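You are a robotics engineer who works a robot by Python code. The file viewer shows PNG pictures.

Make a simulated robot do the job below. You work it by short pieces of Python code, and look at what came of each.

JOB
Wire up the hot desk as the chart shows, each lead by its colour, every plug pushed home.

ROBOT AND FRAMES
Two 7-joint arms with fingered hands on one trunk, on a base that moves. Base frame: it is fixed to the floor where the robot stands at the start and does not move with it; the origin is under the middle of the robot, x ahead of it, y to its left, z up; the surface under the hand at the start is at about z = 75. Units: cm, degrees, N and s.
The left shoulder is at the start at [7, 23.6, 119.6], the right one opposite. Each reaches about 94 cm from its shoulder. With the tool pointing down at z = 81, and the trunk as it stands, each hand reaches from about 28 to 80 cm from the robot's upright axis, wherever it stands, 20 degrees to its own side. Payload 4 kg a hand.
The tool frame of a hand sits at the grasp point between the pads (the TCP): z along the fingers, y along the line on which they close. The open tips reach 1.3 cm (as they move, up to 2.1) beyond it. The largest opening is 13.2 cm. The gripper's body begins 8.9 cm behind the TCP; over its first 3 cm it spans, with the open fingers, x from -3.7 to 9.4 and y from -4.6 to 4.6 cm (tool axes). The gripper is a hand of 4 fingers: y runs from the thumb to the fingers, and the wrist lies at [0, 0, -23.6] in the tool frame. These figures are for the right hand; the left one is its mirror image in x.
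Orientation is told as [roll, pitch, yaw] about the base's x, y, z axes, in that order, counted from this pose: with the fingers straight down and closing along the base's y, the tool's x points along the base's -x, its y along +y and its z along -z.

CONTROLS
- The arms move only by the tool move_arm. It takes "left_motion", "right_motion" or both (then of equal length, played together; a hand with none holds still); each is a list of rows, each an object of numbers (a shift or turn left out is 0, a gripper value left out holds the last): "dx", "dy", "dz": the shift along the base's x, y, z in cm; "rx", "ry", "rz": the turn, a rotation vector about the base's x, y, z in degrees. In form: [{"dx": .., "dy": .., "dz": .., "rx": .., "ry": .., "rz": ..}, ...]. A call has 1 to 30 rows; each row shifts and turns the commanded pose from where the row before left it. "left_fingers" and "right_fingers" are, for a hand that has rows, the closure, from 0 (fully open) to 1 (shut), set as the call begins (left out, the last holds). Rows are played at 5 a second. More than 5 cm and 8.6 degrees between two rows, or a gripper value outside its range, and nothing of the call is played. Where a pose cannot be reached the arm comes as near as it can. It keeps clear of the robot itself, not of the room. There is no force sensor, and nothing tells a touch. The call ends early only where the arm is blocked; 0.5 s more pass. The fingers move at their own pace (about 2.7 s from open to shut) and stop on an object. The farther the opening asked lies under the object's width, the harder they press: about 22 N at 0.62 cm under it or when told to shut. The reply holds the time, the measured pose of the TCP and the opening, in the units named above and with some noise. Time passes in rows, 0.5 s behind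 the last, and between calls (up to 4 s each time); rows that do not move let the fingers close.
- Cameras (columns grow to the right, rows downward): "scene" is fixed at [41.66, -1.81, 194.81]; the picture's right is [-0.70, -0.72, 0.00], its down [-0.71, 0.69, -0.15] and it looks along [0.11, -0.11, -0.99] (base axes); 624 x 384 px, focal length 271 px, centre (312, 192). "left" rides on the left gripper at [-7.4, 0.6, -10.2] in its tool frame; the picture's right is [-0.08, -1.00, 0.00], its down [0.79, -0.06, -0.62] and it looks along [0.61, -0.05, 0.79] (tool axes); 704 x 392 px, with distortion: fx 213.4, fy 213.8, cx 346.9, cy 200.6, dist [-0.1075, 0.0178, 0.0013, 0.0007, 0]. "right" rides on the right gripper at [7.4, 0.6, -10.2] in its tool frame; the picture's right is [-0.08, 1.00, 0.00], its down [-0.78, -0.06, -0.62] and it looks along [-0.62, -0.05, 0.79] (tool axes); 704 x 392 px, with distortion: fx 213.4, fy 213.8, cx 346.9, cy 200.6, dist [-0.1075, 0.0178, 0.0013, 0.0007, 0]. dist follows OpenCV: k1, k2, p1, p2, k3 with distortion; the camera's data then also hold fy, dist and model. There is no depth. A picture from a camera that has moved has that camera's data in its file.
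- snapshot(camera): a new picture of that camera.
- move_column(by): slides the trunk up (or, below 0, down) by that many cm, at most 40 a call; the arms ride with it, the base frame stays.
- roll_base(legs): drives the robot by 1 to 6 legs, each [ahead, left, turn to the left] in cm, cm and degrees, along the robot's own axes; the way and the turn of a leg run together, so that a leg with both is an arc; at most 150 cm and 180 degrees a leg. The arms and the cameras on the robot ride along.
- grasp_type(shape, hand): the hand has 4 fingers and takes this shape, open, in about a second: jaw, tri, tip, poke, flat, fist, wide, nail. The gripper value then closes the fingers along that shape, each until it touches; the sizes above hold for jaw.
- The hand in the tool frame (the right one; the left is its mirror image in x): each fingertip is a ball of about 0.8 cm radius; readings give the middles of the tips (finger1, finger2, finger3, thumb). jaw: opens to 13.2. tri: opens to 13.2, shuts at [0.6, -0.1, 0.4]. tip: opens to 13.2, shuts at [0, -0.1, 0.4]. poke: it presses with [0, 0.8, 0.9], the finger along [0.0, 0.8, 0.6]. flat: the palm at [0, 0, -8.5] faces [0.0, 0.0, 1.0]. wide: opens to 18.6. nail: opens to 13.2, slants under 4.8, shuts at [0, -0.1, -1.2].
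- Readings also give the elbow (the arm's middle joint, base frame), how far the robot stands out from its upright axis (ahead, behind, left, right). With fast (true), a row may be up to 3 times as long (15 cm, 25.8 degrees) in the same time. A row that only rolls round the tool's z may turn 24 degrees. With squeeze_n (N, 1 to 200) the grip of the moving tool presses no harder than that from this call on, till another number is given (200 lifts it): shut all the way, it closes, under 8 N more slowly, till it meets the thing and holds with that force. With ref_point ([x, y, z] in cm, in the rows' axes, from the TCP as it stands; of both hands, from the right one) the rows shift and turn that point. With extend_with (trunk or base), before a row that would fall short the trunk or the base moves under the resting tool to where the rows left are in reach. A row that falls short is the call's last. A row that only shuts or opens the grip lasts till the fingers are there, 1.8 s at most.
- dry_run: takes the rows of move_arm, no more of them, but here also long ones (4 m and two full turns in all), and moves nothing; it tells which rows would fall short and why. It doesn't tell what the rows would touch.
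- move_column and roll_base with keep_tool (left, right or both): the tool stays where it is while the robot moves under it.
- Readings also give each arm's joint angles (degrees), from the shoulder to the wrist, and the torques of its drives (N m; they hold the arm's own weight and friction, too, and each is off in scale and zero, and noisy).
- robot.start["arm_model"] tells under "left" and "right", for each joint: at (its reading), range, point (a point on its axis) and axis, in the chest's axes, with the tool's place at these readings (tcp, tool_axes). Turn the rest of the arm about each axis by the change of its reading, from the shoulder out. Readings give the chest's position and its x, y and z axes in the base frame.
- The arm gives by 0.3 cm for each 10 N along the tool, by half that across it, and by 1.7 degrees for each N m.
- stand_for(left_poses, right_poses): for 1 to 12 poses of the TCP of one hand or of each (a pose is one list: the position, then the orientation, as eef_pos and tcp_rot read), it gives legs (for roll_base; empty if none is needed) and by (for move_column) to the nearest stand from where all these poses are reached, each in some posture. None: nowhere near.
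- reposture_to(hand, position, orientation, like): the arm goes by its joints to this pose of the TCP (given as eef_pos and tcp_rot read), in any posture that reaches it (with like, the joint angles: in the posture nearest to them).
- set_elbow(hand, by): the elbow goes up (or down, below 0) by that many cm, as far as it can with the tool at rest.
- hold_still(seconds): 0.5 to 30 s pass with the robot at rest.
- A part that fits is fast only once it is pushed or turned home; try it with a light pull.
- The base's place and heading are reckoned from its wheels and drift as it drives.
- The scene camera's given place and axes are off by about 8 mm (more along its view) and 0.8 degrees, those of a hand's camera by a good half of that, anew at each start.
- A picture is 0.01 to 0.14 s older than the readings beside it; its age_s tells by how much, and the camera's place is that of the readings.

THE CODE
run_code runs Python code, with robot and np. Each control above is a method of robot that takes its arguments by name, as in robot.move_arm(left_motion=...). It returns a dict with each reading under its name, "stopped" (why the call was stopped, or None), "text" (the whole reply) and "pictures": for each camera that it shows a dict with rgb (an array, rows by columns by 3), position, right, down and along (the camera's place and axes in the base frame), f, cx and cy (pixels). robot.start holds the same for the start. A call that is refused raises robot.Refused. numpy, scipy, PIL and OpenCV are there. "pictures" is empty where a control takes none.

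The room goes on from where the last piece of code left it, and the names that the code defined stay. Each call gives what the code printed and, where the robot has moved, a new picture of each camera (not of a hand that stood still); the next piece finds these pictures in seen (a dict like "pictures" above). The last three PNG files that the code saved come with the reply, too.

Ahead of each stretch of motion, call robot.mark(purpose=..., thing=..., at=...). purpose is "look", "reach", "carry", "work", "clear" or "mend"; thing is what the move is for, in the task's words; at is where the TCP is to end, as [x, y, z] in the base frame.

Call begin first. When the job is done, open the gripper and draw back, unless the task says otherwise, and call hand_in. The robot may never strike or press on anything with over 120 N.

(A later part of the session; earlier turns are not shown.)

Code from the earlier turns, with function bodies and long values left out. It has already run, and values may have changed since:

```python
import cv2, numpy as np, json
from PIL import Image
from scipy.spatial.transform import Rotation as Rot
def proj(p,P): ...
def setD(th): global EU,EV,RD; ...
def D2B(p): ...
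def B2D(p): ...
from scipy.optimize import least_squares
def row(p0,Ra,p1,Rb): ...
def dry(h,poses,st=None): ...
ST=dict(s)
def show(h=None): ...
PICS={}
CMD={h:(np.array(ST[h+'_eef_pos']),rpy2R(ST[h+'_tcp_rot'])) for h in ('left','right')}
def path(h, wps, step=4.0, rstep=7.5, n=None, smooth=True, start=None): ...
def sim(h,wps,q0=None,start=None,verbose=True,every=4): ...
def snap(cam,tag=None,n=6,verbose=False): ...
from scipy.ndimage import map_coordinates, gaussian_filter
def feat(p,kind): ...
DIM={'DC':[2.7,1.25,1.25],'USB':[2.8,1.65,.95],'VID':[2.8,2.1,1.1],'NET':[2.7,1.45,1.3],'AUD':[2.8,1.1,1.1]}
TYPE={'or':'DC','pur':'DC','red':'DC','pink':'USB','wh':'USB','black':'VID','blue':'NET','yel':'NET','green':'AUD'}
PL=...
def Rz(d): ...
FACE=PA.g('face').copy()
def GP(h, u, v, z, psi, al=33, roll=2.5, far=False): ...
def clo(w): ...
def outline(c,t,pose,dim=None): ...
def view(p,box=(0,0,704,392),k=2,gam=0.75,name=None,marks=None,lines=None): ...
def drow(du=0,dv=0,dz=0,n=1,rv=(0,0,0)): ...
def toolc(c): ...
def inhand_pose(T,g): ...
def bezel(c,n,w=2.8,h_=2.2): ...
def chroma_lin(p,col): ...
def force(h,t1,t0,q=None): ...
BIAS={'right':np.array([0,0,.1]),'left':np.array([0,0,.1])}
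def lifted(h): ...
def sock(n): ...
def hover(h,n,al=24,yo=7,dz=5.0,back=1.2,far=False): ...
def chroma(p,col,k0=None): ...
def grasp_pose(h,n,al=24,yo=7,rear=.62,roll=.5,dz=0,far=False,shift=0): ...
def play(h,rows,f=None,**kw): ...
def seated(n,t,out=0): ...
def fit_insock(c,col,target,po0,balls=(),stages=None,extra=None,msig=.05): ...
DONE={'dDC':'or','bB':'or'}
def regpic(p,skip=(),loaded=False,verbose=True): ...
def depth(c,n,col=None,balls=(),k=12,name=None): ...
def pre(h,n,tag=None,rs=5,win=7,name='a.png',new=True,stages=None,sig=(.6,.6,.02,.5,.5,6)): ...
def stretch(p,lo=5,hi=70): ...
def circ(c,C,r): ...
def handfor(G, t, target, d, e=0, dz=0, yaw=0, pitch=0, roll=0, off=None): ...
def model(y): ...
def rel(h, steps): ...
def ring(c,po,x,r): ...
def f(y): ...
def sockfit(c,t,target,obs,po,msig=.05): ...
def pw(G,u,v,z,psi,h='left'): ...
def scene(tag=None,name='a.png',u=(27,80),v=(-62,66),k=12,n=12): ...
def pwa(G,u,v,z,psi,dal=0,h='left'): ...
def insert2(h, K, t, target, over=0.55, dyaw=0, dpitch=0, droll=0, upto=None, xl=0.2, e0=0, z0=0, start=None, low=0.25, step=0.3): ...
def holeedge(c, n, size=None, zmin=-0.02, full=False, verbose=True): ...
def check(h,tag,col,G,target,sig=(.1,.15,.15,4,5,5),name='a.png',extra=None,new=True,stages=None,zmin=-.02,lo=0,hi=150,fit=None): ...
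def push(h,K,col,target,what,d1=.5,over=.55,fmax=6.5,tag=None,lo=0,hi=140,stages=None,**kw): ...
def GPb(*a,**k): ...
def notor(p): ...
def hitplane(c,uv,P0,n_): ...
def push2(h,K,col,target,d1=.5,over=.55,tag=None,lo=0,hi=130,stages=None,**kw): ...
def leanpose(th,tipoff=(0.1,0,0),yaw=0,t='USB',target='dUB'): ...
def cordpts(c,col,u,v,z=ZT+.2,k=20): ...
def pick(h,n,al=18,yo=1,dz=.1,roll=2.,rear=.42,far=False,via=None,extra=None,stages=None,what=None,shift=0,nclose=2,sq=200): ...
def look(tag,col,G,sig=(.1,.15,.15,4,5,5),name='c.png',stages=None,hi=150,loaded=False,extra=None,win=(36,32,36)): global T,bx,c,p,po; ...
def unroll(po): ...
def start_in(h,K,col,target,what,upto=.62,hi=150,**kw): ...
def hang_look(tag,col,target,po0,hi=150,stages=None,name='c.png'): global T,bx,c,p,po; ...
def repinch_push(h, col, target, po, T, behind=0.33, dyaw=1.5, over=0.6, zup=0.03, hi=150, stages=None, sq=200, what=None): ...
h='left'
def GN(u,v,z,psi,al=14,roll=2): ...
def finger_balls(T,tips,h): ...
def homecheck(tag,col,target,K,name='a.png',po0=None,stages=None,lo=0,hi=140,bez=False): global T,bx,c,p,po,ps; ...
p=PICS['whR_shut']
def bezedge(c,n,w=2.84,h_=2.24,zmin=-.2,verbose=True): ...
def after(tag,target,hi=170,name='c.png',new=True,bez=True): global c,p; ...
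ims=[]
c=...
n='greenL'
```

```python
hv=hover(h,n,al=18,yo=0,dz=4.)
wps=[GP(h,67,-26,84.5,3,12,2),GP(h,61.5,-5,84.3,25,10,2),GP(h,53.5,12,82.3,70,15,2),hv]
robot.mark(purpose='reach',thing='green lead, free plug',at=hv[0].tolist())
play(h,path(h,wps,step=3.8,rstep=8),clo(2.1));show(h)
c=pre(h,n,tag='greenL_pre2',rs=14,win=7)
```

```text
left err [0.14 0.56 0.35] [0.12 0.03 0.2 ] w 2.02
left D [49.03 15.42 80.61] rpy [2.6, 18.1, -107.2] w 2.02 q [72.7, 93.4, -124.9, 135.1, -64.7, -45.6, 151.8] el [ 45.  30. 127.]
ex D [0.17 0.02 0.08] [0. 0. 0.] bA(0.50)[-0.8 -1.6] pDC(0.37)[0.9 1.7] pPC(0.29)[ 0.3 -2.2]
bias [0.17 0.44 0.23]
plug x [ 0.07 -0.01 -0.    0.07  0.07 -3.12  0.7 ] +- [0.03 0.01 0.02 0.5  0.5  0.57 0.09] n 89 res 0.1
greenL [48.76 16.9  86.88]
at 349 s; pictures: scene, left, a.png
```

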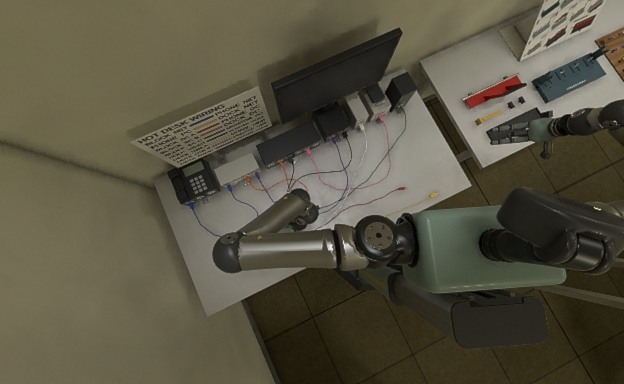

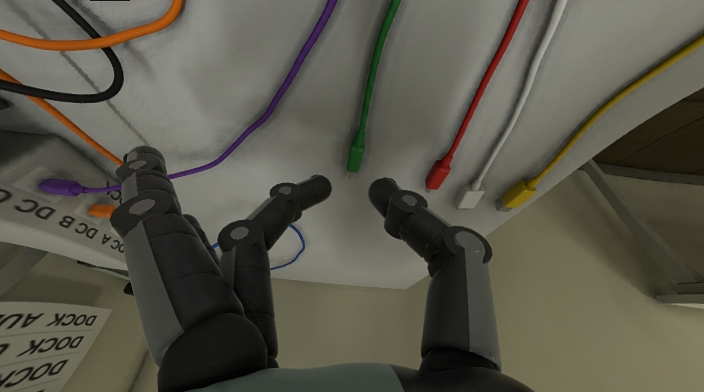

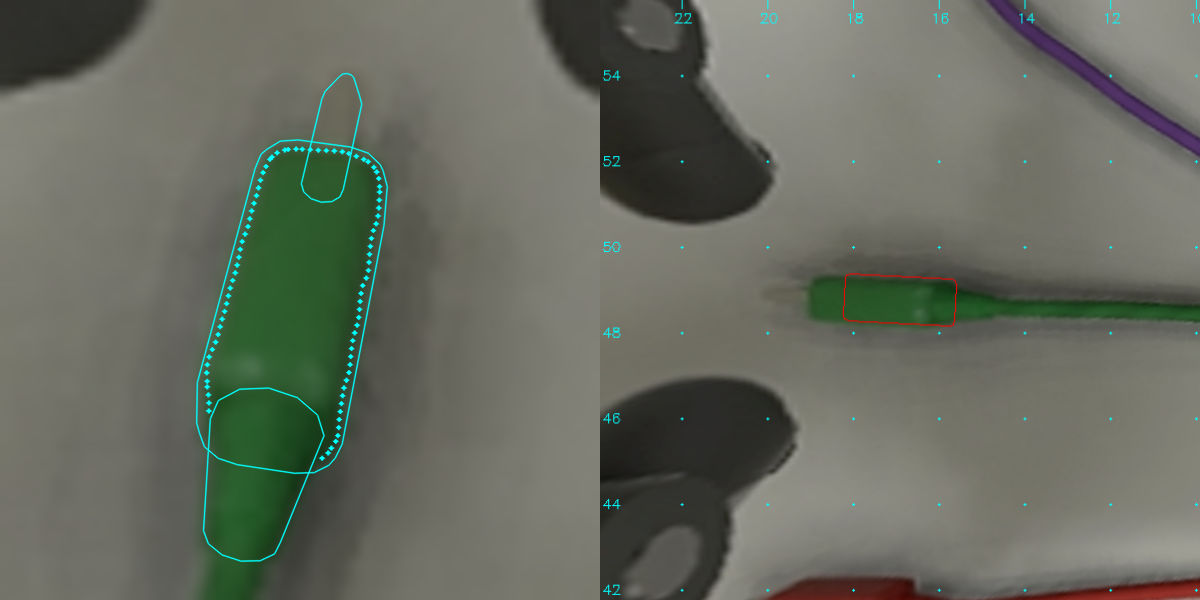

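```python
G=pick(h,n,what='green lead, free plug',dz=.06,roll=2.5,yo=0,rear=.6,sq=5)
```

```text
left err [0.01 0.49 0.4 ] [0.53 0.29 0.21] w 2.06
force [ 0.  -1.4 -4.6]
left err [-0.02  0.41  0.45] [0.43 0.39 0.24] w 0.75
[[-2.28, 8.95, -0.24], [-0.01, 1.1, 0.51], [2.22, 8.88, -0.23], [-0.02, -1.42, 0.28]] force [ 1.2 -0.  -2.3]
ex D [-0.14  0.05  0.13] [ 0. -0. -0.] bA(0.99)[-0.  0.] pDC(0.30)[-0.8 -1.2] pPC(0.43)[ 2.2 -1.8]
lag [-0.14  0.05  0.13]
plug x [ 0.08 -0.13  0.1   0.2   1.21  0.51  0.28] +- [0.06 0.01 0.05 2.79 1.72 0.54 0.14] n 63 res 0.1
(array([48.69, 16.99, 75.76]), 'yaw 87.4 down 1.2 roll 0.2') half height 0.55
tips in plug frame (from front) [array([-2.07, -1.03,  0.39]), array([-2.14,  1.5 ,  0.5 ]), array([ 0.04, -7.62,  1.52]), array([-4.29, -7.66, -0.01])]
at 351 s; pictures: scene, left, a.png
```

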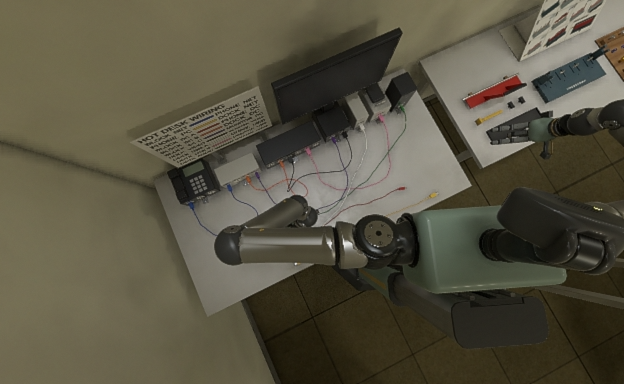

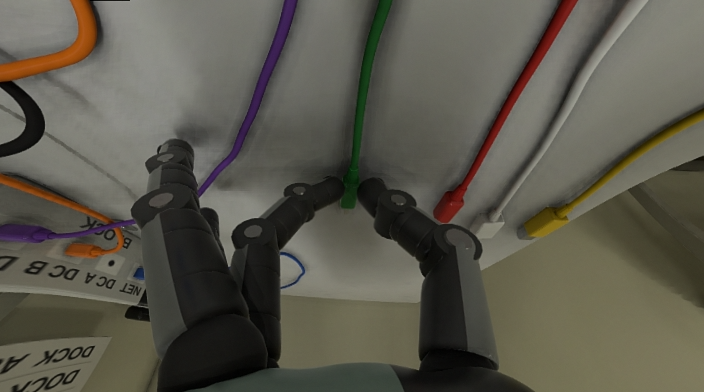

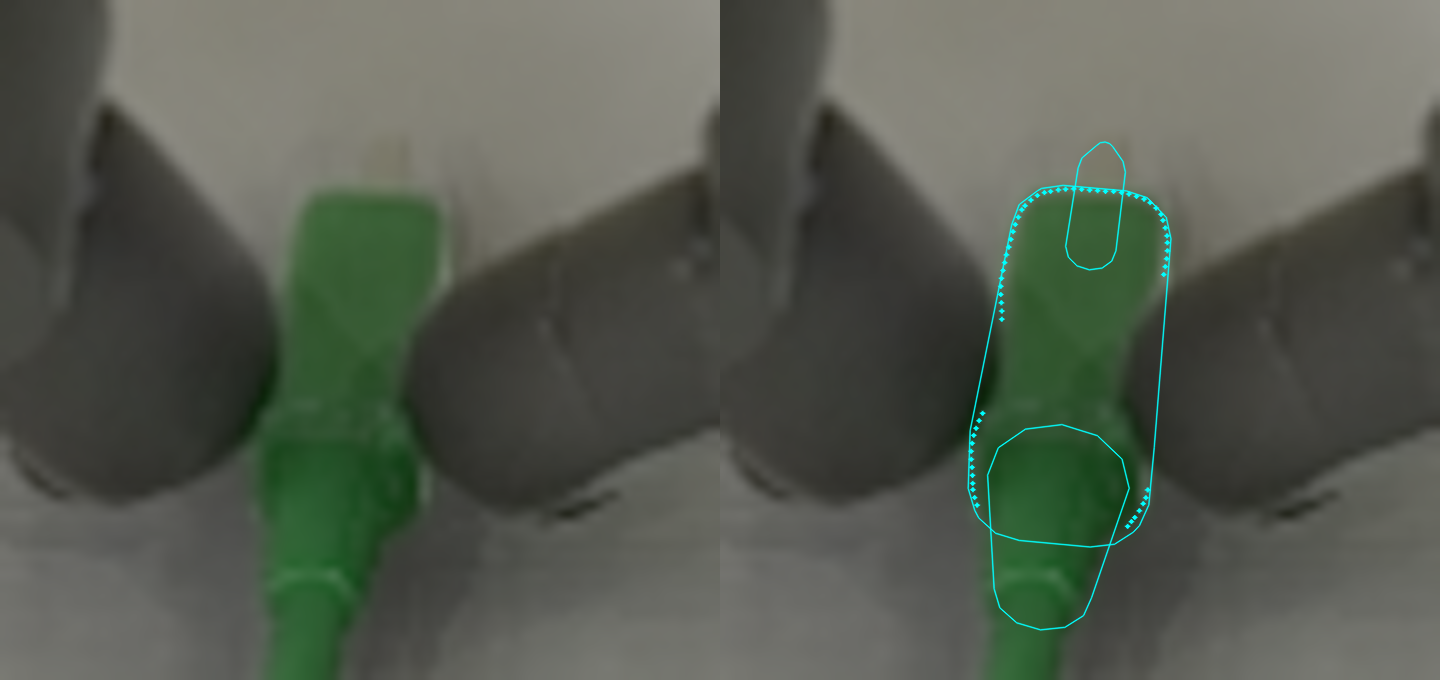

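```python
p=PICS['greenL_shut'];c=regpic(p,loaded=True);T=toolc(c);po=unroll(inhand_pose(T,G));Rp=po[1]@Rot.from_euler('YZ',[-1.5,-.4],degrees=True).as_matrix();G=(T[1].T@(po[0]-T[0]),T[1].T@Rp)
BIAS[h]=D2B((0,.42,.15))
pp=handfor(G,'AUD','dAUD',-.8,yaw=-3,roll=-4.5)
r0,st=lifted(h)
w=[pwa(G,51,12,79.8,72,5),pwa(G,56,0,80.8,38,12),pwa(G,63,-8,81,5,8),(pp[0]+D2B((-1.8,0,.5)),pp[1]),pp]
print(dry(h,[st]+w,ST)['text'][:400]);sim(h,[st]+w,every=2)
```

```text
ex D [-0.14  0.05  0.13] [ 0. -0. -0.] bA(0.99)[-0.  0.] pDC(0.30)[-0.8 -1.2] pPC(0.43)[ 2.2 -1.8]
every row is in reach
left fingertips at the last pose, as now bent (base frame): [[59.8, -38.7, 80.3], [64.8, -32.4, 79.4], [63.9, -40.2, 81.7], [65.7, -30.0, 79.3]]
0 [  70.   91. -126.  134.  -56.  -48.  140.] 0.0 [ 46.  29. 127.]
2 [  73.   89. -123.  137.  -59.  -45.  131.] 0.0 [ 47.  29. 126.]
4 [  75.   83. -121.  138.  -61.  -42.  124.] 0.0 [ 51.  27. 126.]
6 [  77.   76. -119.  136.  -62.  -38.  115.] 0.0 [ 54.  24. 125.]
8 [  79.   70. -117.  133.  -63.  -36.  105.] 0.0 [ 57.  22. 125.]
10 [  80.   64. -116.  129.  -62.  -34.   92.] 0.0 [ 59.  19. 125.]
12 [  79.   65. -116.  122.  -49.  -35.   68.] 0.0 [ 59.  20. 124.]
13 [  78.   65. -115.  116.  -43.  -32.   59.] 0.0 [ 59.  19. 124.]
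at 351 s; pictures: scene
```

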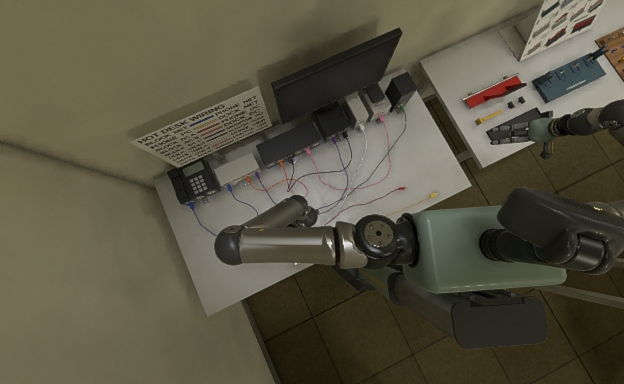

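```python
print(h,n,B2D(pp[0]),ST[h+'_grip_width'])
rows=r0+path(h,w,step=2.6,start=st);print(len(rows))
robot.mark(purpose='carry',thing='green plug to DOCK AUDIO',at=pp[0].tolist())
k_=len(rows)-3
play(h,rows[:min(30,k_)])
print(ST[h+'_fingertips'])
rest=rows[min(30,k_):]
if ST[h+'_grip_width']>.35:
    play(h,rest);show(h)
    K=check(h,'aud_c1','green',G,'dAUD')
```

```text
left greenL [71.6043139  -9.44693838 79.98589943] 0.75
18
left err [0.02 0.41 0.21] [-0.1  -0.29  0.3 ] w 0.57
[[-2.31, 9.02, -0.3], [-0.01, 1.11, 0.63], [2.27, 8.96, -0.3], [-0.09, -1.37, 0.42]]
left err [-0.12  0.52  0.16] [ 0.57 -0.29  0.17] w 0.57
left D [71.49 -8.93 80.15] rpy [6.4, 18.2, 160.8] w 0.57 q [73.1, 67.5, -109.4, 117.2, -44.4, -34.3, 57.4] el [ 58.  20. 123.]
ex D [-0.06  0.1  -0.01] [0.04 0.02 0.01] dNET(0.98)[0. 0.] dUA(0.45)[-2.5  4.1] dAUD(0.97)[ 0. -0.]
dAUD hole offset [-0.    -0.011] res 0.004 
lag [-0.06  0.1  -0.01]
plug x [ 0.02  0.   -0.04  1.78  3.12 -0.16  0.2 ] +- [0.09 0.01 0.07 2.87 2.   0.6  0.15] n 62 res 0.11
(array([72.45, -9.12, 79.24]), 'yaw -3.5 down 2.8 roll -2.2') front-sock [-2.23  0.19 -0.11] tip-sock [-0.84  0.11 -0.18]
idle tip [ 73.13 -17.82  82.08] clear when home -0.12
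tips in plug frame (from front) [array([-2.05, -1.04,  0.33]), array([-2.21,  1.44,  0.33])]
at 357 s; pictures: scene, left, a.png
```

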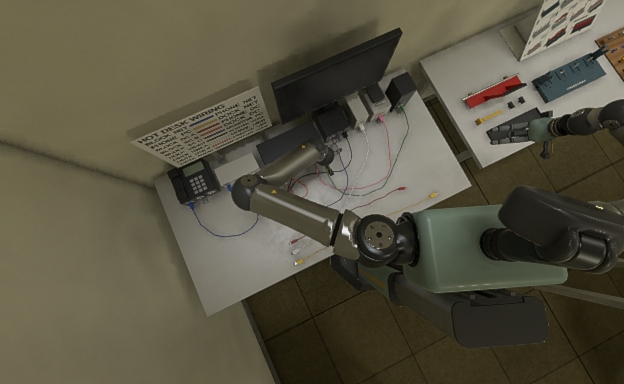

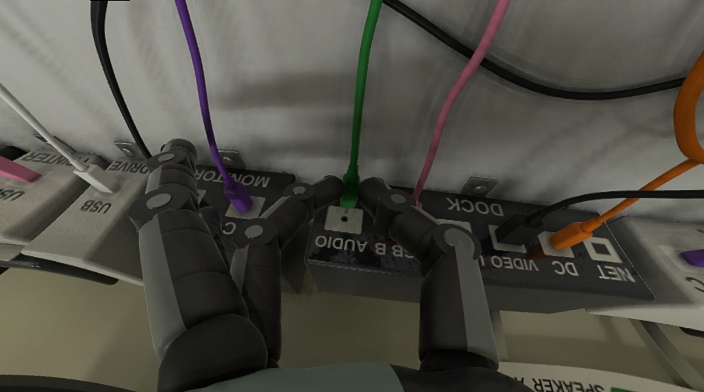

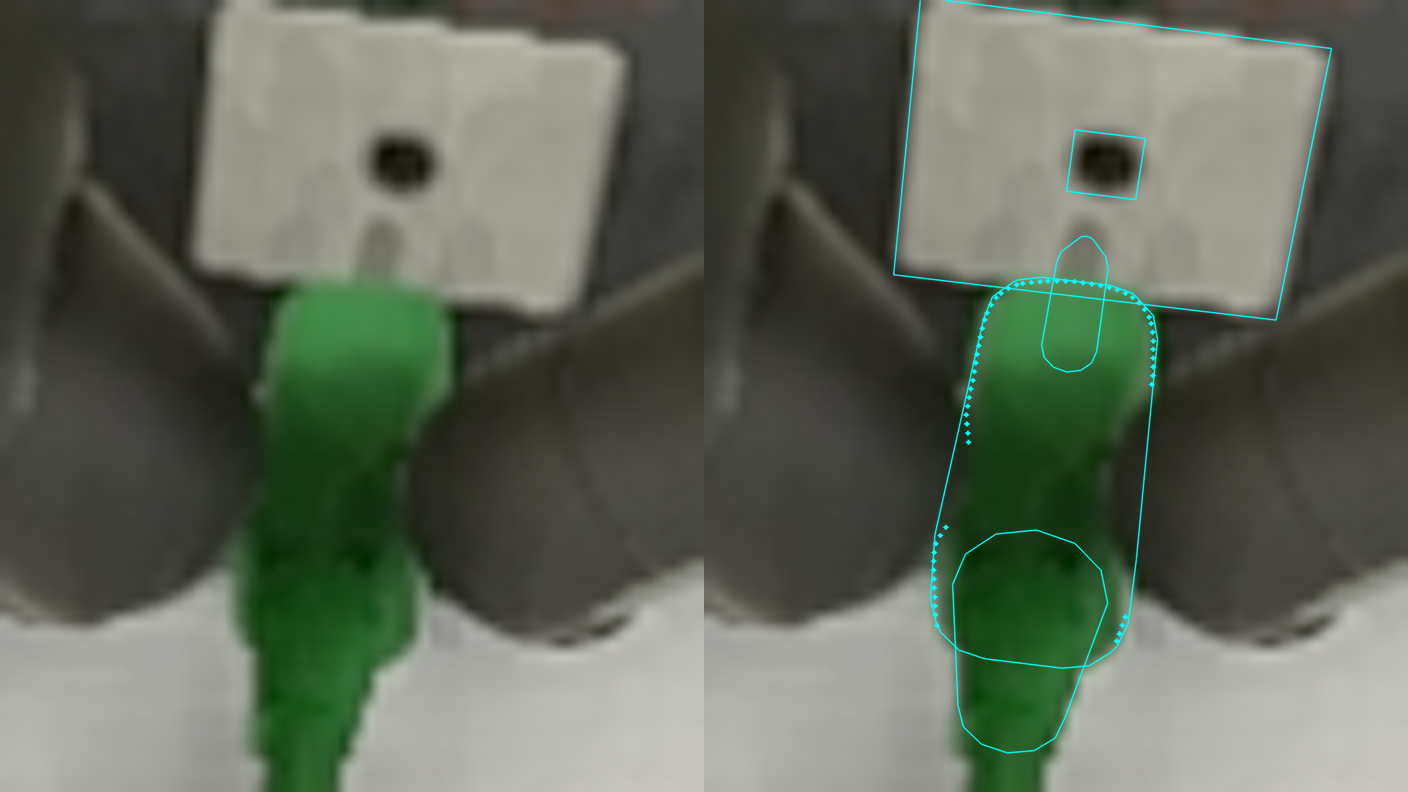

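```python
rows,e=insert2(h,K,'AUD','dAUD',upto=-.3,z0=-.05,dpitch=-1.5)
play(h,rows);print(ST[h+'_fingertips'])
K=check(h,'aud_c2','green',K['G'],'dAUD',sig=(.06,.1,.1,2,3,5))
```

```text
left err [-0.09  0.46  0.27] [ 0.25 -0.39  0.19] w 0.57
[[-2.31, 9.02, -0.3], [-0.01, 1.11, 0.63], [2.27, 8.96, -0.3], [-0.09, -1.37, 0.42]]
ex D [-0.07  0.09  0.02] [-0.01  0.02  0.03] dNET(0.98)[ 0. -0.] dUA(0.65)[-0.6  0.2] dAUD(0.85)[-1.  -0.6]
dAUD hole offset [ 0.046 -0.012] res 0.004 
lag [-0.07  0.05  0.03]
plug x [-0.    0.   -0.02 -0.28 -0.82 -0.02  0.18] +- [0.06 0.01 0.04 1.84 1.81 0.59 0.14] n 58 res 0.1
(array([72.98, -9.27, 79.31]), 'yaw -3.4 down 0.4 roll -2.6') front-sock [-1.71  0.04  0.02] tip-sock [-0.31 -0.04  0.01]
idle tip [ 73.59 -17.97  82.23] clear when home -0.06
tips in plug frame (from front) [array([-2.04, -1.05,  0.36]), array([-2.2 ,  1.44,  0.37])]
at 357 s; pictures: scene, left, a.png
```

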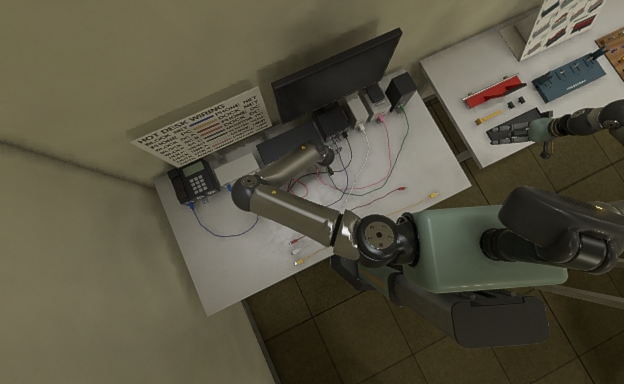

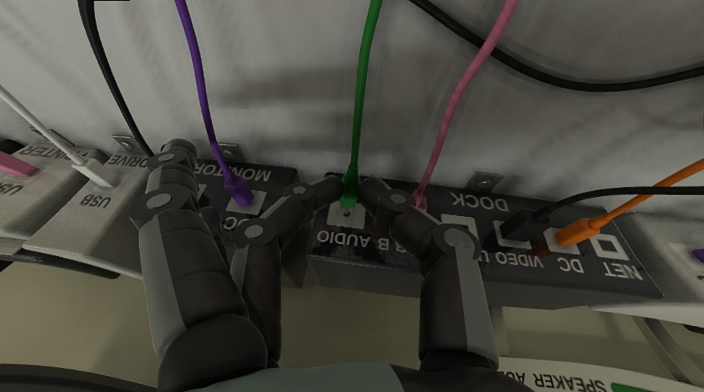

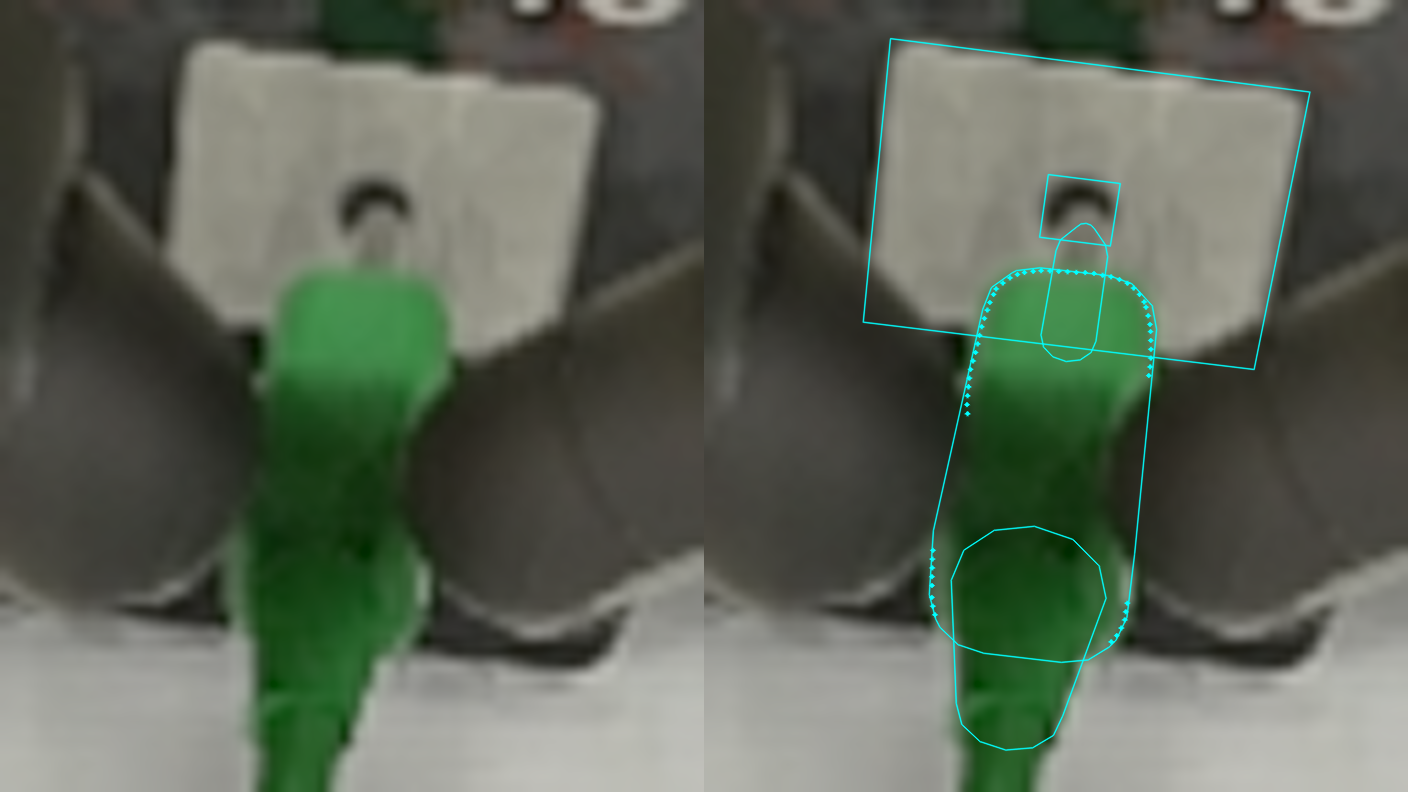

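```python
start_in(h,K,'green','dAUD','green plug into DOCK AUDIO',upto=1.0,z0=-.07,e0=0.0)
```

```text
left err [0.01 0.48 0.25] [ 0.25 -0.39  0.19] w 0.47
entry force [-0.6  0.4  1.2] lag [ 0.11  0.02 -0.02] [[-2.37, 8.64, -0.09], [0.03, 0.52, 0.29], [2.32, 8.74, -0.11], [0.07, -1.02, 0.19]]
ex D [ 0.02 -0.01  0.08] [ 0.02  0.   -0.01] dNET(0.98)[-0.  0.] dUA(0.98)[ 0. -0.]
lag [ 0.09 -0.06  0.05]
if no slip: front [-0.31 -0.05 -0.02]
dAUD (array([74.31, -9.25, 79.12]), 'yaw -4.3 down -5.0 roll 6.6') front-sock [-0.38  0.04 -0.05] +- 0.27 bias 0.27 n 14 res 0.26
tips in plug frame (from front) [array([-1.97, -0.42,  0.95]), array([-2.  ,  1.1 ,  0.71]), array([ 0.38, -8.16,  3.72]), array([-4.15, -8.46,  2.52])]
at 359 s; pictures: scene, left, a.png
```

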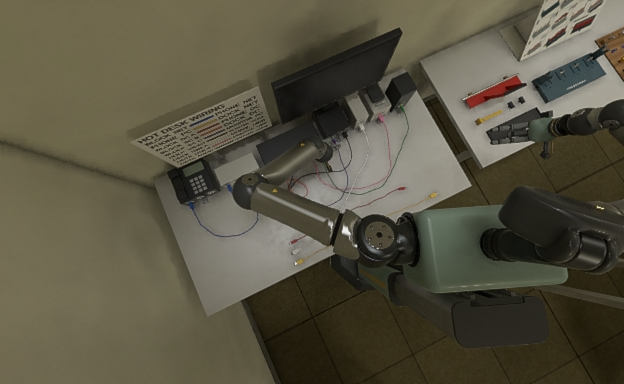

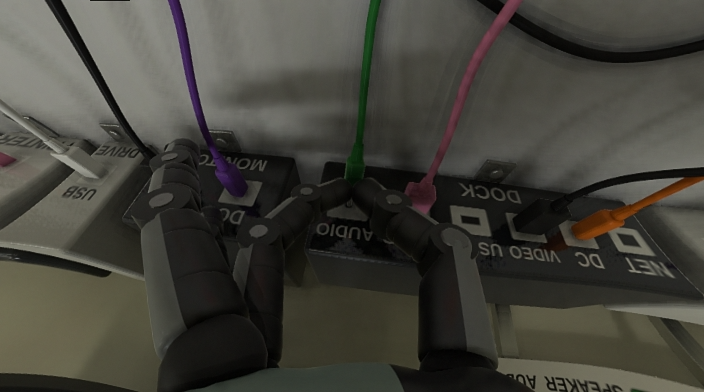

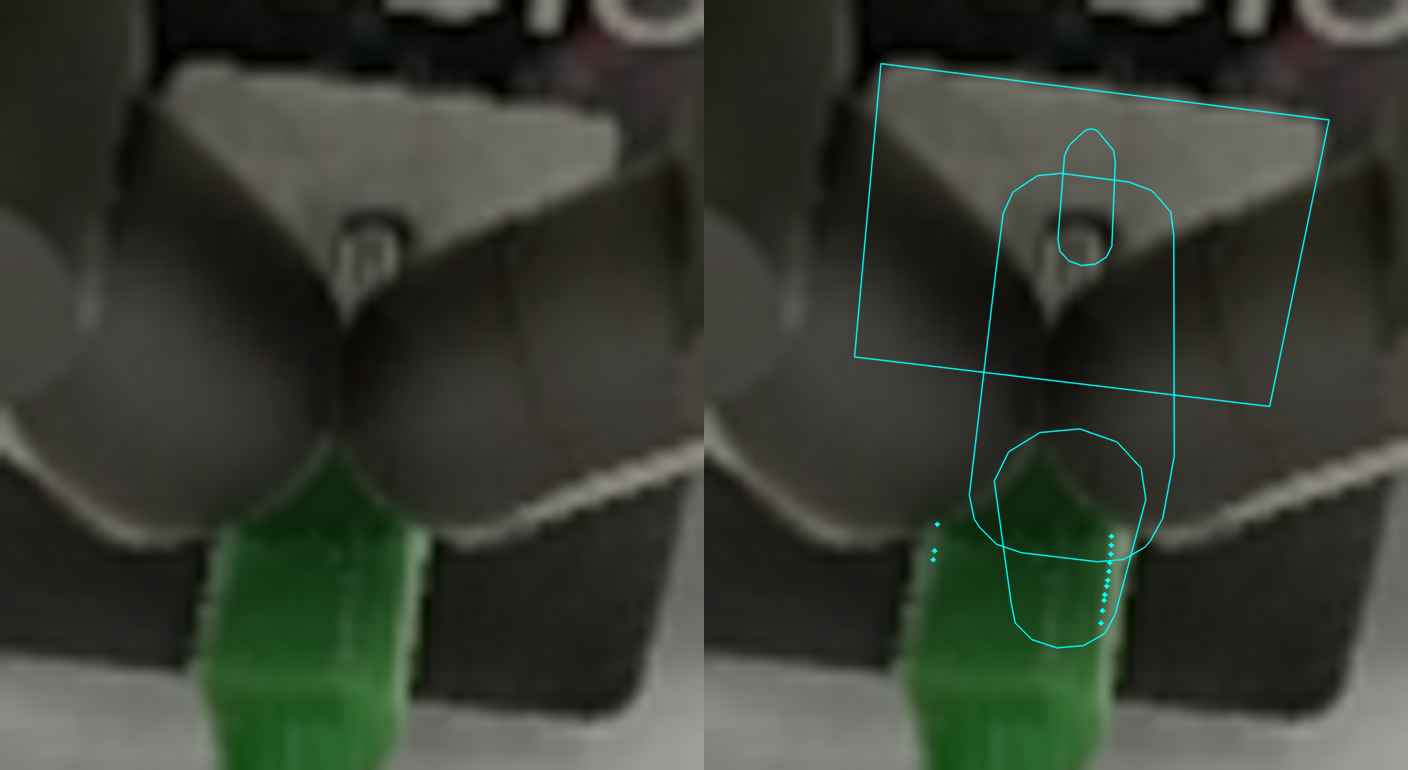

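```python
p=snap(h,'aud_hang0',n=12);c=regpic(p,['dAUD'],True);T=toolc(c)
u=proj(c,D2B(sock('dAUD')));bx=(round(u[0])-36,round(u[1])-75,round(u[0])+36,round(u[1])+18);ps=stretch(p,0,150)
ims=[view(ps,bx,8,gam=.7)]
for th,d in[(12,.3),(22,.4)]:
    ims.append(view(ps,bx,8,gam=.7,lines=outline(c,'AUD',leanpose(th,(d,0,.0),-3,'AUD','dAUD'))+[bezel(c,'dAUD')]))
Image.fromarray(np.hstack(ims)).save('a.png')
print([B2D(T[0]+T[1]@p['tips'][i]).round(2) for i in(1,3)],sock('dAUD'))
```

```text
ex D [ 0.02 -0.01  0.08] [ 0.02  0.   -0.01] dNET(0.98)[-0.  0.] dUA(0.98)[ 0. -0.]
[array([73.54, -9.72, 79.96]), array([73.63, -8.18, 79.9 ])] [75.99376749 -9.39064263 79.28869753]
at 359 s; pictures: a.png
```

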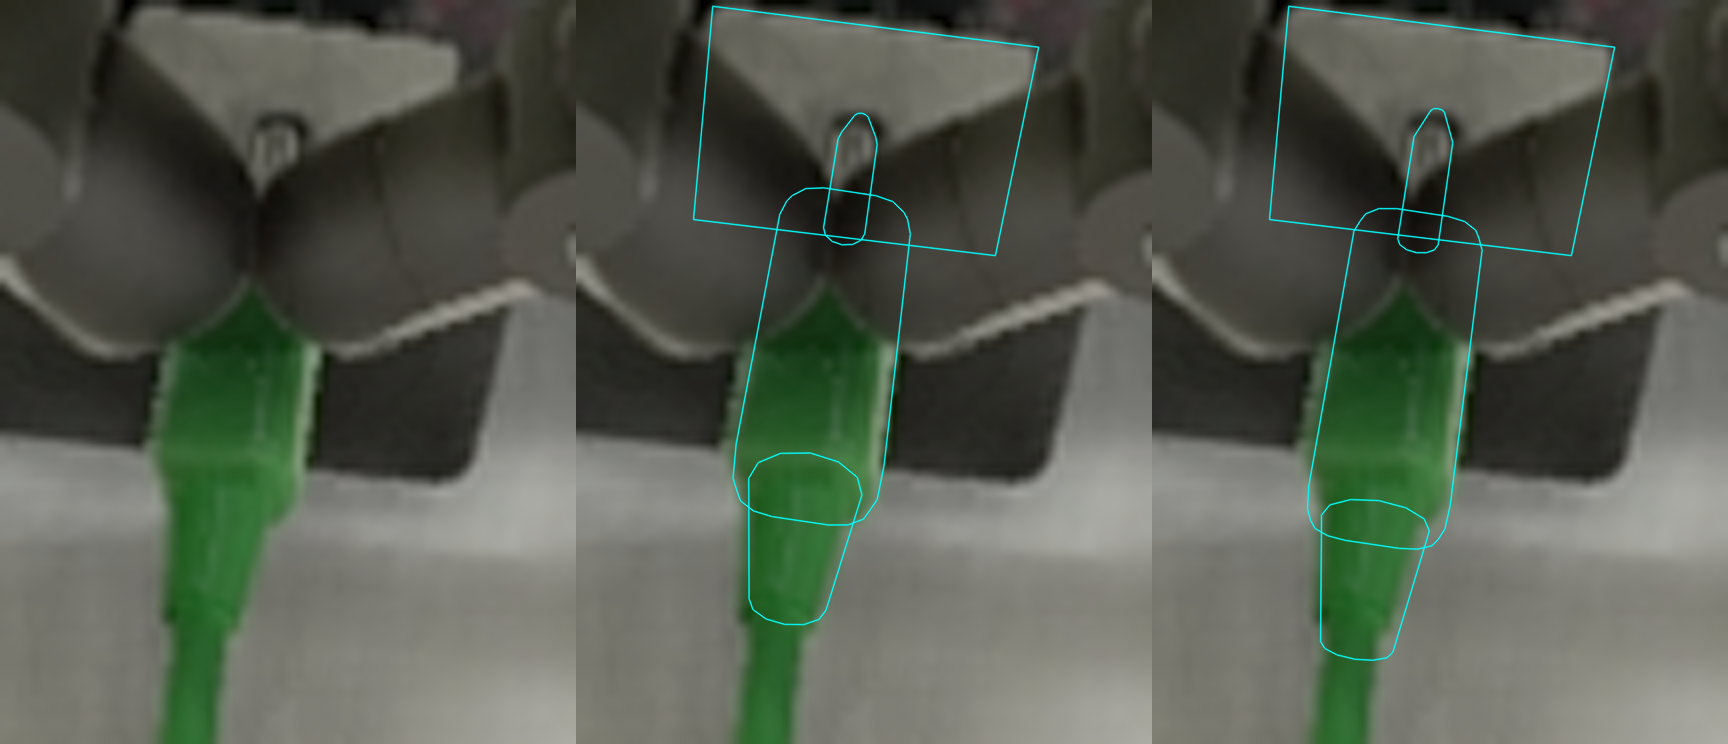

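```python
robot.mark(purpose='mend',thing='green plug in DOCK AUDIO',at=(CMD[h][0]+D2B((-1.3,-.2,-.8))).tolist())
play(h,drow(du=-.15,dz=.1)+drow(du=-.3)+drow(du=-.45,dv=-.12,dz=-.35,rv=(-.8,0,0))+drow(du=-.4,dv=-.1,dz=-.5,rv=(-.8,0,0)),clo(2.0))
hang_look('aud_hang1','green','dAUD',leanpose(12,(.3,0,0),-3,'AUD','dAUD'))
print([B2D(T[0]+T[1]@p['tips'][i]).round(2) for i in range(4)])
```

```text
left err [0.01 0.56 0.2 ] [ 0.25 -0.36  0.22] w 2.05
ex D [0.08 0.16 0.03] [ 0.01 -0.    0.01] dNET(0.98)[0. 0.] dUA(-0.14)[ 4.9 -4.4]
lag [0.08 0.58 0.18]
dAUD (array([73.52, -9.2 , 78.93]), 'yaw -2.9 down -7.4 roll -7.4') front-sock [-1.18  0.12 -0.19] +- 0.12 bias 0.25 n 102 res 0.08
tips in plug frame (from front) [array([-2.45, -1.91,  0.38]), array([-2.56,  1.84,  0.04])]
[array([ 69.22, -18.82,  80.62]), array([ 72.25, -11.05,  79.16]), array([ 73.41, -19.2 ,  82.69]), array([72.37, -7.3 , 78.8 ])]
at 360 s; pictures: scene, left, c.png
```

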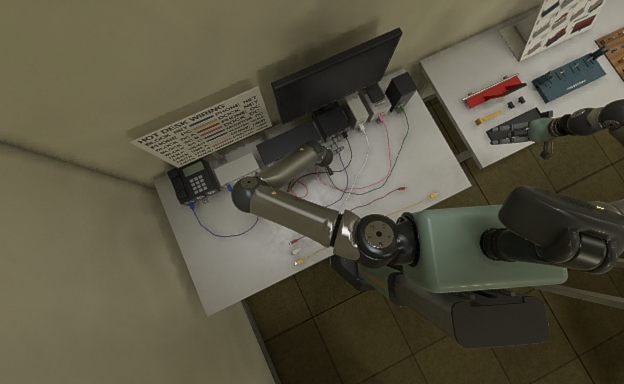

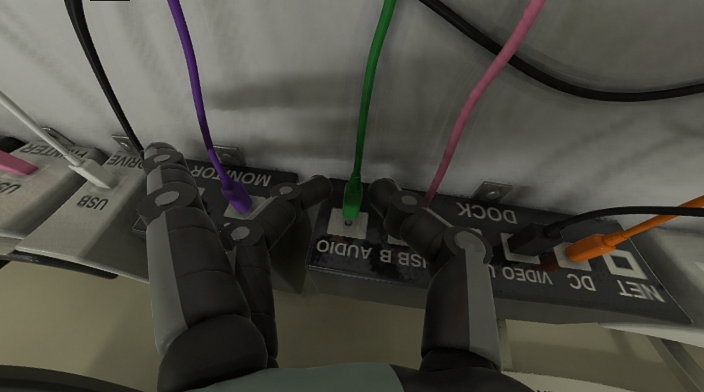

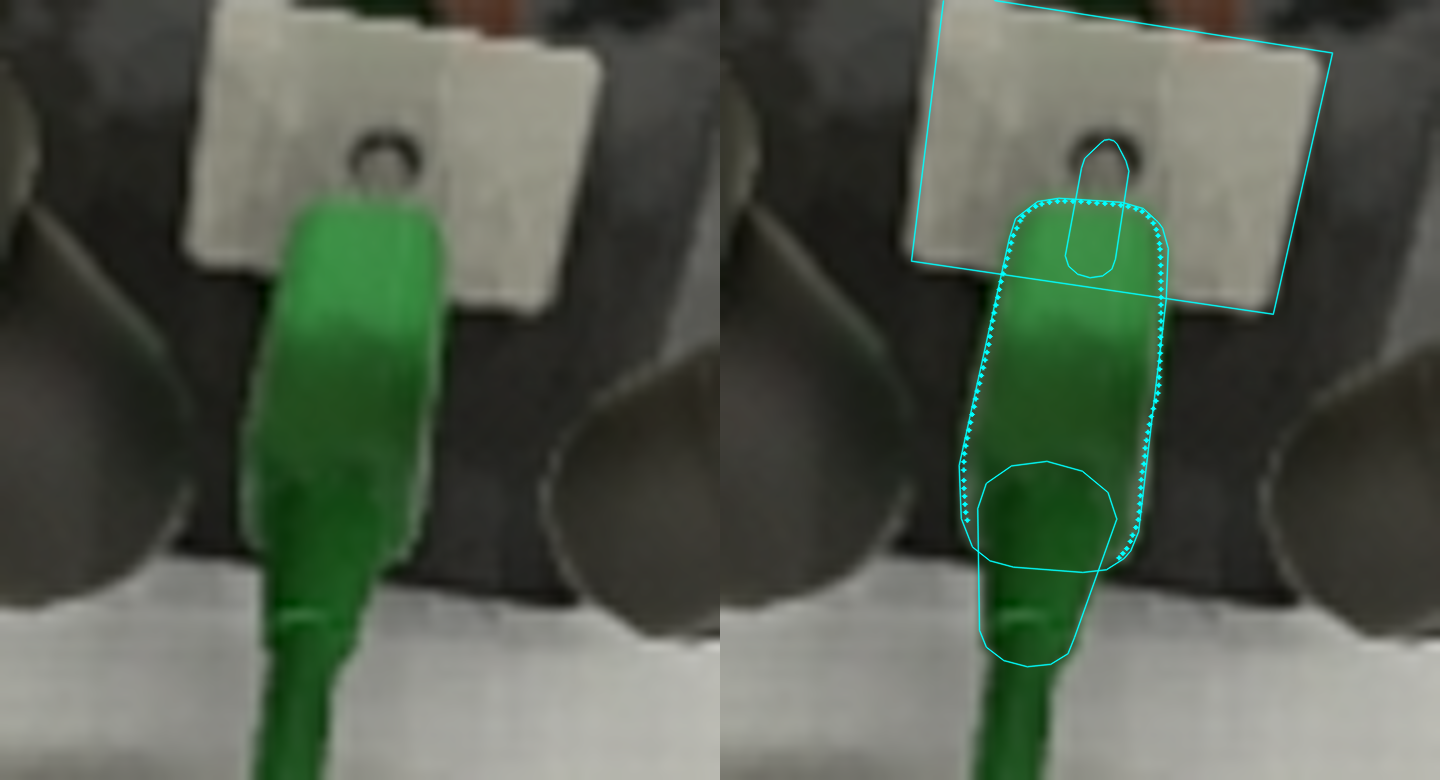

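```python
po1=po;T1=T;c1=c;p1_=p
p0_=PICS['aud_hang0'];c0=regpic(p0_,['dAUD'],True);T0=toolc(c0)
o=holeedge(c1,'dAUD',zmin=-.02)
ray=po1[0]-c1['position'];ray/=np.linalg.norm(ray);print(B2D(ray).round(2))
u=proj(c0,po1[0]);bx=(round(u[0])-22,round(u[1])-44,round(u[0])+22,round(u[1])+36);ps=stretch(p0_,0,150)
A=chroma(c0,'green');B=chroma_lin(c0,'green');stg=[(A,4,-1,4),(A,3,-1,4),(A,2,-1,4),(B,1.2,-1,2),(B,1.,-1,2)]
pof,m=fit_insock(c0,'green','dAUD',po1,finger_balls(T0,p0_['tips'],h),stages=stg)
Image.fromarray(np.hstack([view(ps,bx,10,gam=.7),view(ps,bx,10,gam=.7,lines=outline(c0,'AUD',po1)),view(ps,bx,10,gam=.7,lines=outline(c0,'AUD',pof),marks=m)])).save('a.png')
for q_ in(po1,pof):print(B2D(q_[0]-q_[1][:,0]*1.31).round(2))
```

```text
ex D [ 0.02 -0.01  0.08] [ 0.02  0.   -0.01] dNET(0.98)[-0.  0.] dUA(0.98)[ 0. -0.]
dAUD hole offset [0.065 0.001] res 0.008 
[ 0.84 -0.05 -0.53]
dAUD (array([73.59, -9.22, 78.82]), 'yaw -3.6 down -10.3 roll -7.3') front-sock [-1.12  0.09 -0.23] +- 0.19 bias 0.08 n 48 res 0.14
[72.22 -9.13 78.76]
[72.3  -9.14 78.59]
at 360 s; pictures: a.png
```

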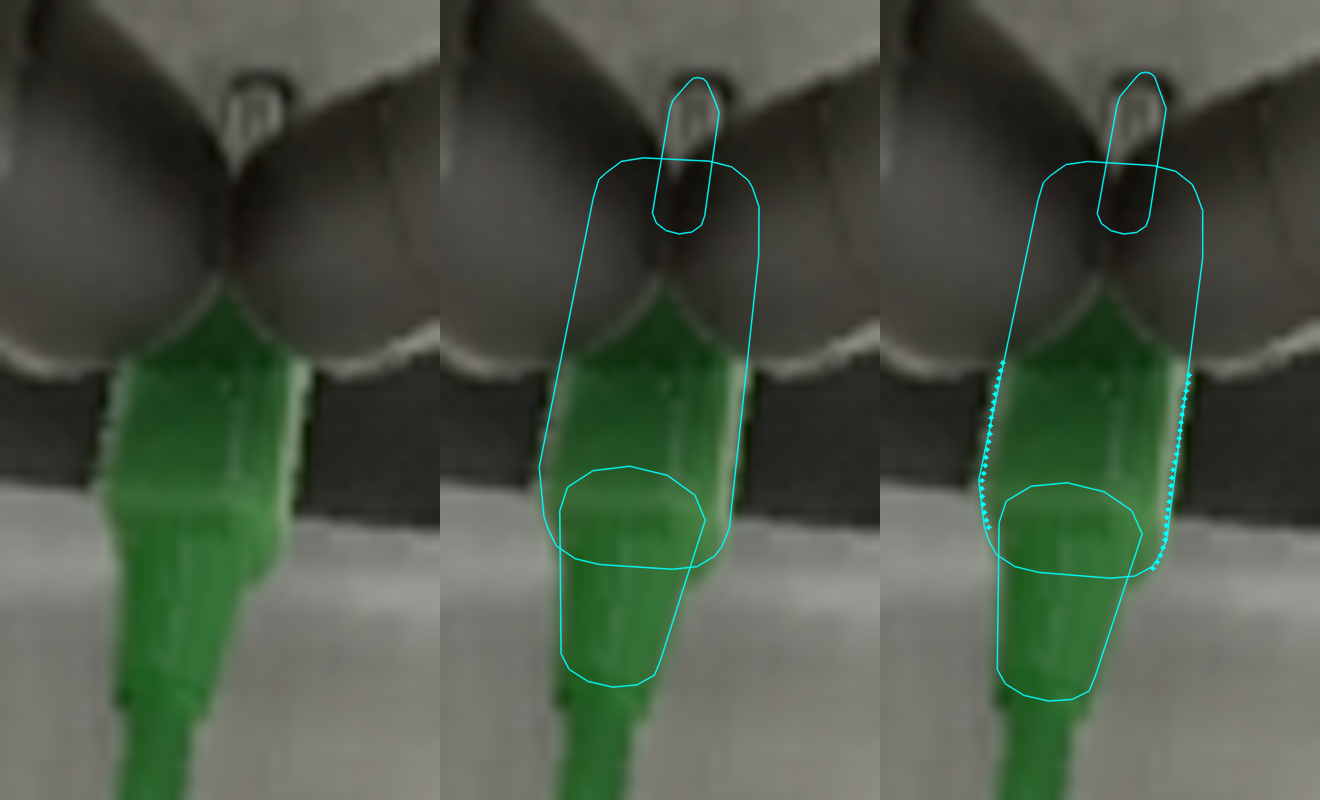

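```python
def repinch2(h,col,target,po,T,behind=.33,dyaw=1.5,over=1.0,zup=.03,hi=150,stages=None,what=None,e=0,mid=-.55,fmax=7):
    t=TYPE[col];L=DIM[t][0];p0,Rc=CMD[h];off=p0-T[0];gt=np.array([0,0,.42]);S_=D2B(sock(target)+[0,e,0]);ax=(RD@Rz(FACE[1]))[:,0]
    Rr=Rz(dyaw);Rn=Rr@T[1];hand=lambda X:(X-Rn@gt+off,Rr@Rc)
    X0=po[0]-po[1][:,0]*(L/2+behind)+[0,0,zup];a=hand(X0);t0=ST[h+'_joint torques']
    Xe=S_-ax*(L+behind)+[0,0,zup];d0=(X0-Xe)@ax;print('to go',round(-d0,2),'offset',B2D(X0-Xe).round(2))
    robot.mark(purpose='work',thing=what,at=hand(Xe)[0].tolist())
    play(h,[row(p0,Rc,*a)]);play(h,drow(n=2),1.0,squeeze_n=200);print(ST[h+'_fingertips'])
    PICS[target+'_rp']=snap(h,n=6)
    P=[a,hand((X0+Xe+ax*d0)/2+ax*.04),hand(Xe+ax*(d0+.15))];n_=max(1,int(np.ceil((mid-d0-.15)/.3)));P+=[hand(Xe+ax*(d0+.15+(mid-d0-.15)*(i+1)/n_)) for i in range(n_)]
    play(h,[row(*x,*y) for x,y in zip(P[:-1],P[1:])]);F=force(h,ST[h+'_joint torques'],t0)[0];print('mid force',F,ST[h+'_fingertips'])
    K=dict(off=off,t0=t0,G=(Rn.T@(S_-ax*L/2-(Xe-Rn@gt)),Rn.T@RD@Rz(FACE[1])),hand=hand,Xe=Xe,ax=ax)
    homecheck(target+'_mid',col,target,K,hi=hi,stages=stages,po0=seated(target,t,-mid-.1));return K
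K=repinch2(h,'green','dAUD',po1,T1,what='green plug into DOCK AUDIO',e=.05)
```

```text
to go 1.15 offset [-1.15  0.21 -0.57]
left err [-0.11  0.38  0.07] [ 0.26 -0.26  0.22] w 2.05
left err [-0.02  0.41  0.16] [ 0.26 -0.26  0.22] w 0.41
[[-2.32, 8.99, -0.14], [-0.1, 0.84, 0.53], [2.32, 9.16, -0.19], [-0.04, -1.2, 0.33]]
left err [-0.21  0.41  0.18] [ 0.16 -0.06  0.19] w 0.41
mid force [3.4 1.1 3.9] [[-2.31, 7.86, 0.41], [0.06, 0.72, 0.43], [2.38, 8.13, 0.29], [0.0, -1.05, 0.26]]
ex D [-0.28 -0.    0.01] [-0.    0.01  0.01] dNET(0.98)[ 0. -0.] dUA(0.25)[-2.9  4.2]
lag [-0.36 -0.17 -0.02]
if no slip: front [-0.92 -0.11 -0.03]
dAUD (array([74.21, -9.47, 79.12]), 'yaw 1.3 down -4.8 roll -0.2') front-sock [-0.48 -0.05 -0.06] +- 0.19 bias 0.29 n 59 res 0.12
tips in plug frame (from front) [array([-3.33, -0.68,  0.46]), array([-3.37,  1.09,  0.36]), array([-1.41, -8.  ,  2.2 ]), array([-5.9 , -7.74,  0.85])]
at 363 s; pictures: scene, left, a.png
```

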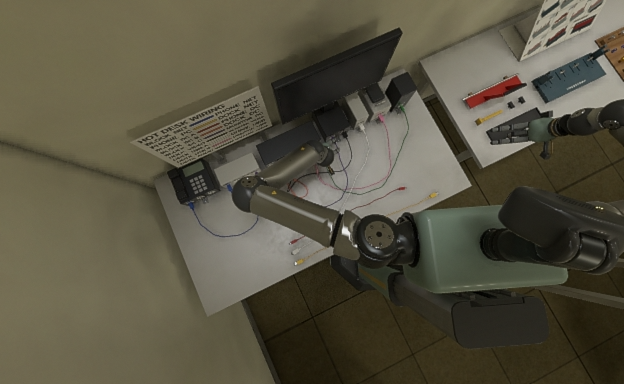

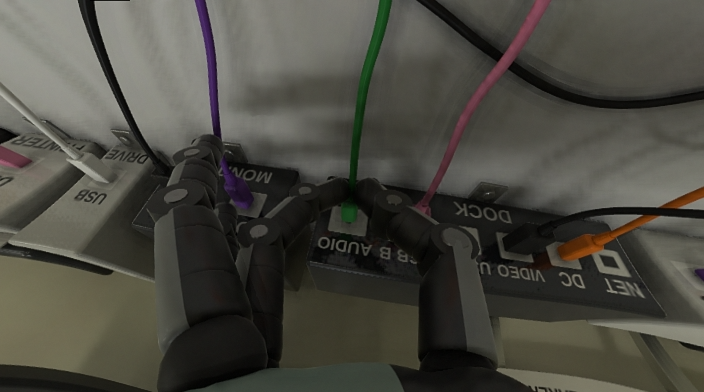

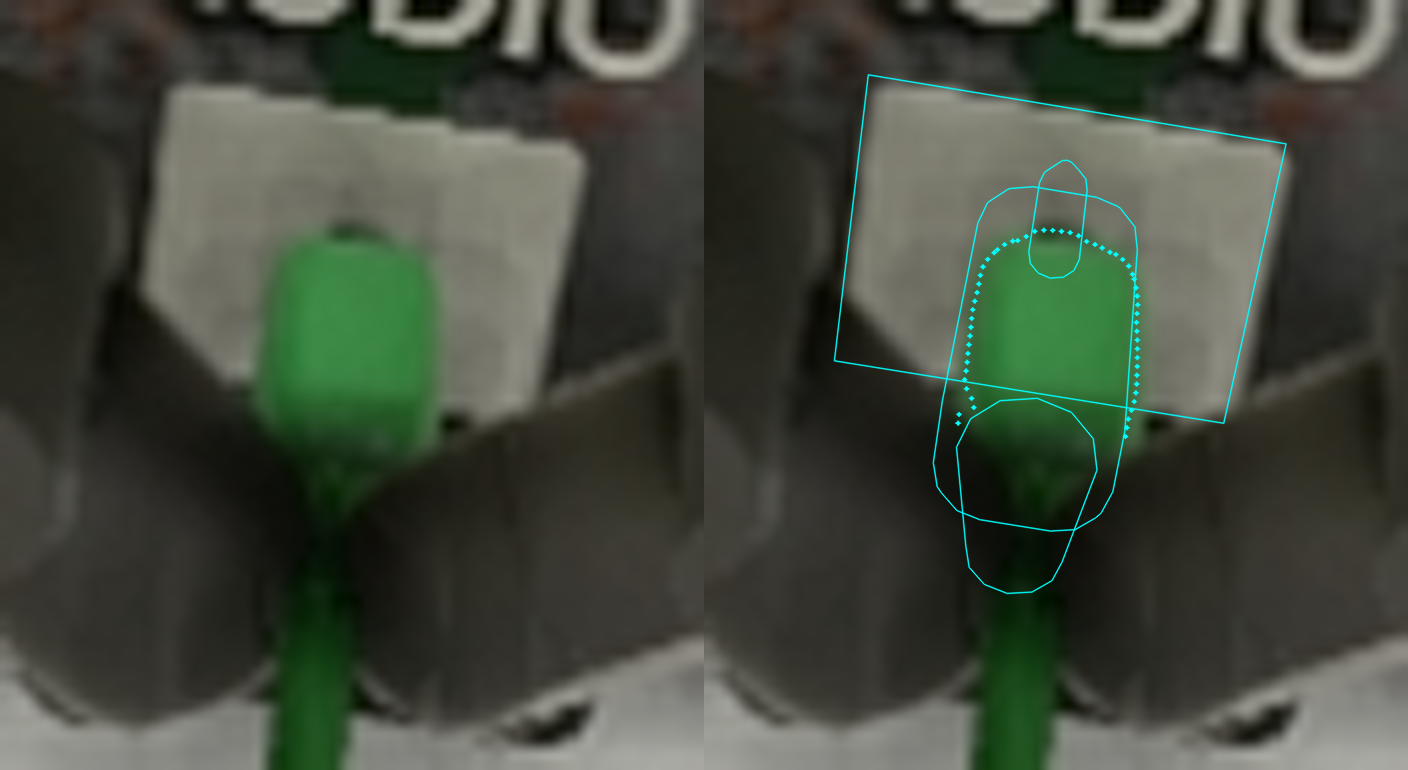

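```python
def finish2(h,K,col,target,frm=-.55,over=.9,hi=150,stages=None,dz=0):
    n_=int(np.ceil((over-frm)/.33));P=[CMD[h]]+[K['hand'](K['Xe']+K['ax']*(frm+(over-frm)*(i+1)/n_)+[0,0,dz*min(1,(i+1)/2)]) for i in range(n_)]
    play(h,[row(*x,*y) for x,y in zip(P[:-1],P[1:])]);print('home force',force(h,ST[h+'_joint torques'],K['t0'])[0],ST[h+'_fingertips'])
    homecheck(target+'_home',col,target,K,hi=hi,stages=stages)
finish2(h,K,'green','dAUD',over=.8,dz=-.05)
```

```text
left err [-0.97  0.58  0.18] [0.53 0.45 0.12] w 0.43
home force [20.6 -0.2 -5.7] [[-2.31, 7.86, 0.41], [0.06, 0.72, 0.43], [2.32, 7.88, 0.3], [0.0, -1.05, 0.26]]
ex D [-0.88  0.1  -0.11] [0. 0. 0.] dNET(0.98)[ 0. -0.] dUA(0.45)[-0.9  2. ]
lag [-0.96 -0.07 -0.13]
if no slip: front [-0.17 -0.02 -0.22]
dAUD (array([74.63, -9.38, 79.15]), 'yaw 0.6 down -4.7 roll 0.1') front-sock [-0.05  0.03 -0.03] +- 0.12 bias 0.45 n 61 res 0.12
tips in plug frame (from front) [array([-3.02, -0.71,  0.23]), array([-3.07,  1.07,  0.13]), array([-1.07, -7.77,  1.89]), array([-5.53, -7.79,  0.63])]
at 365 s; pictures: scene, left, a.png
```

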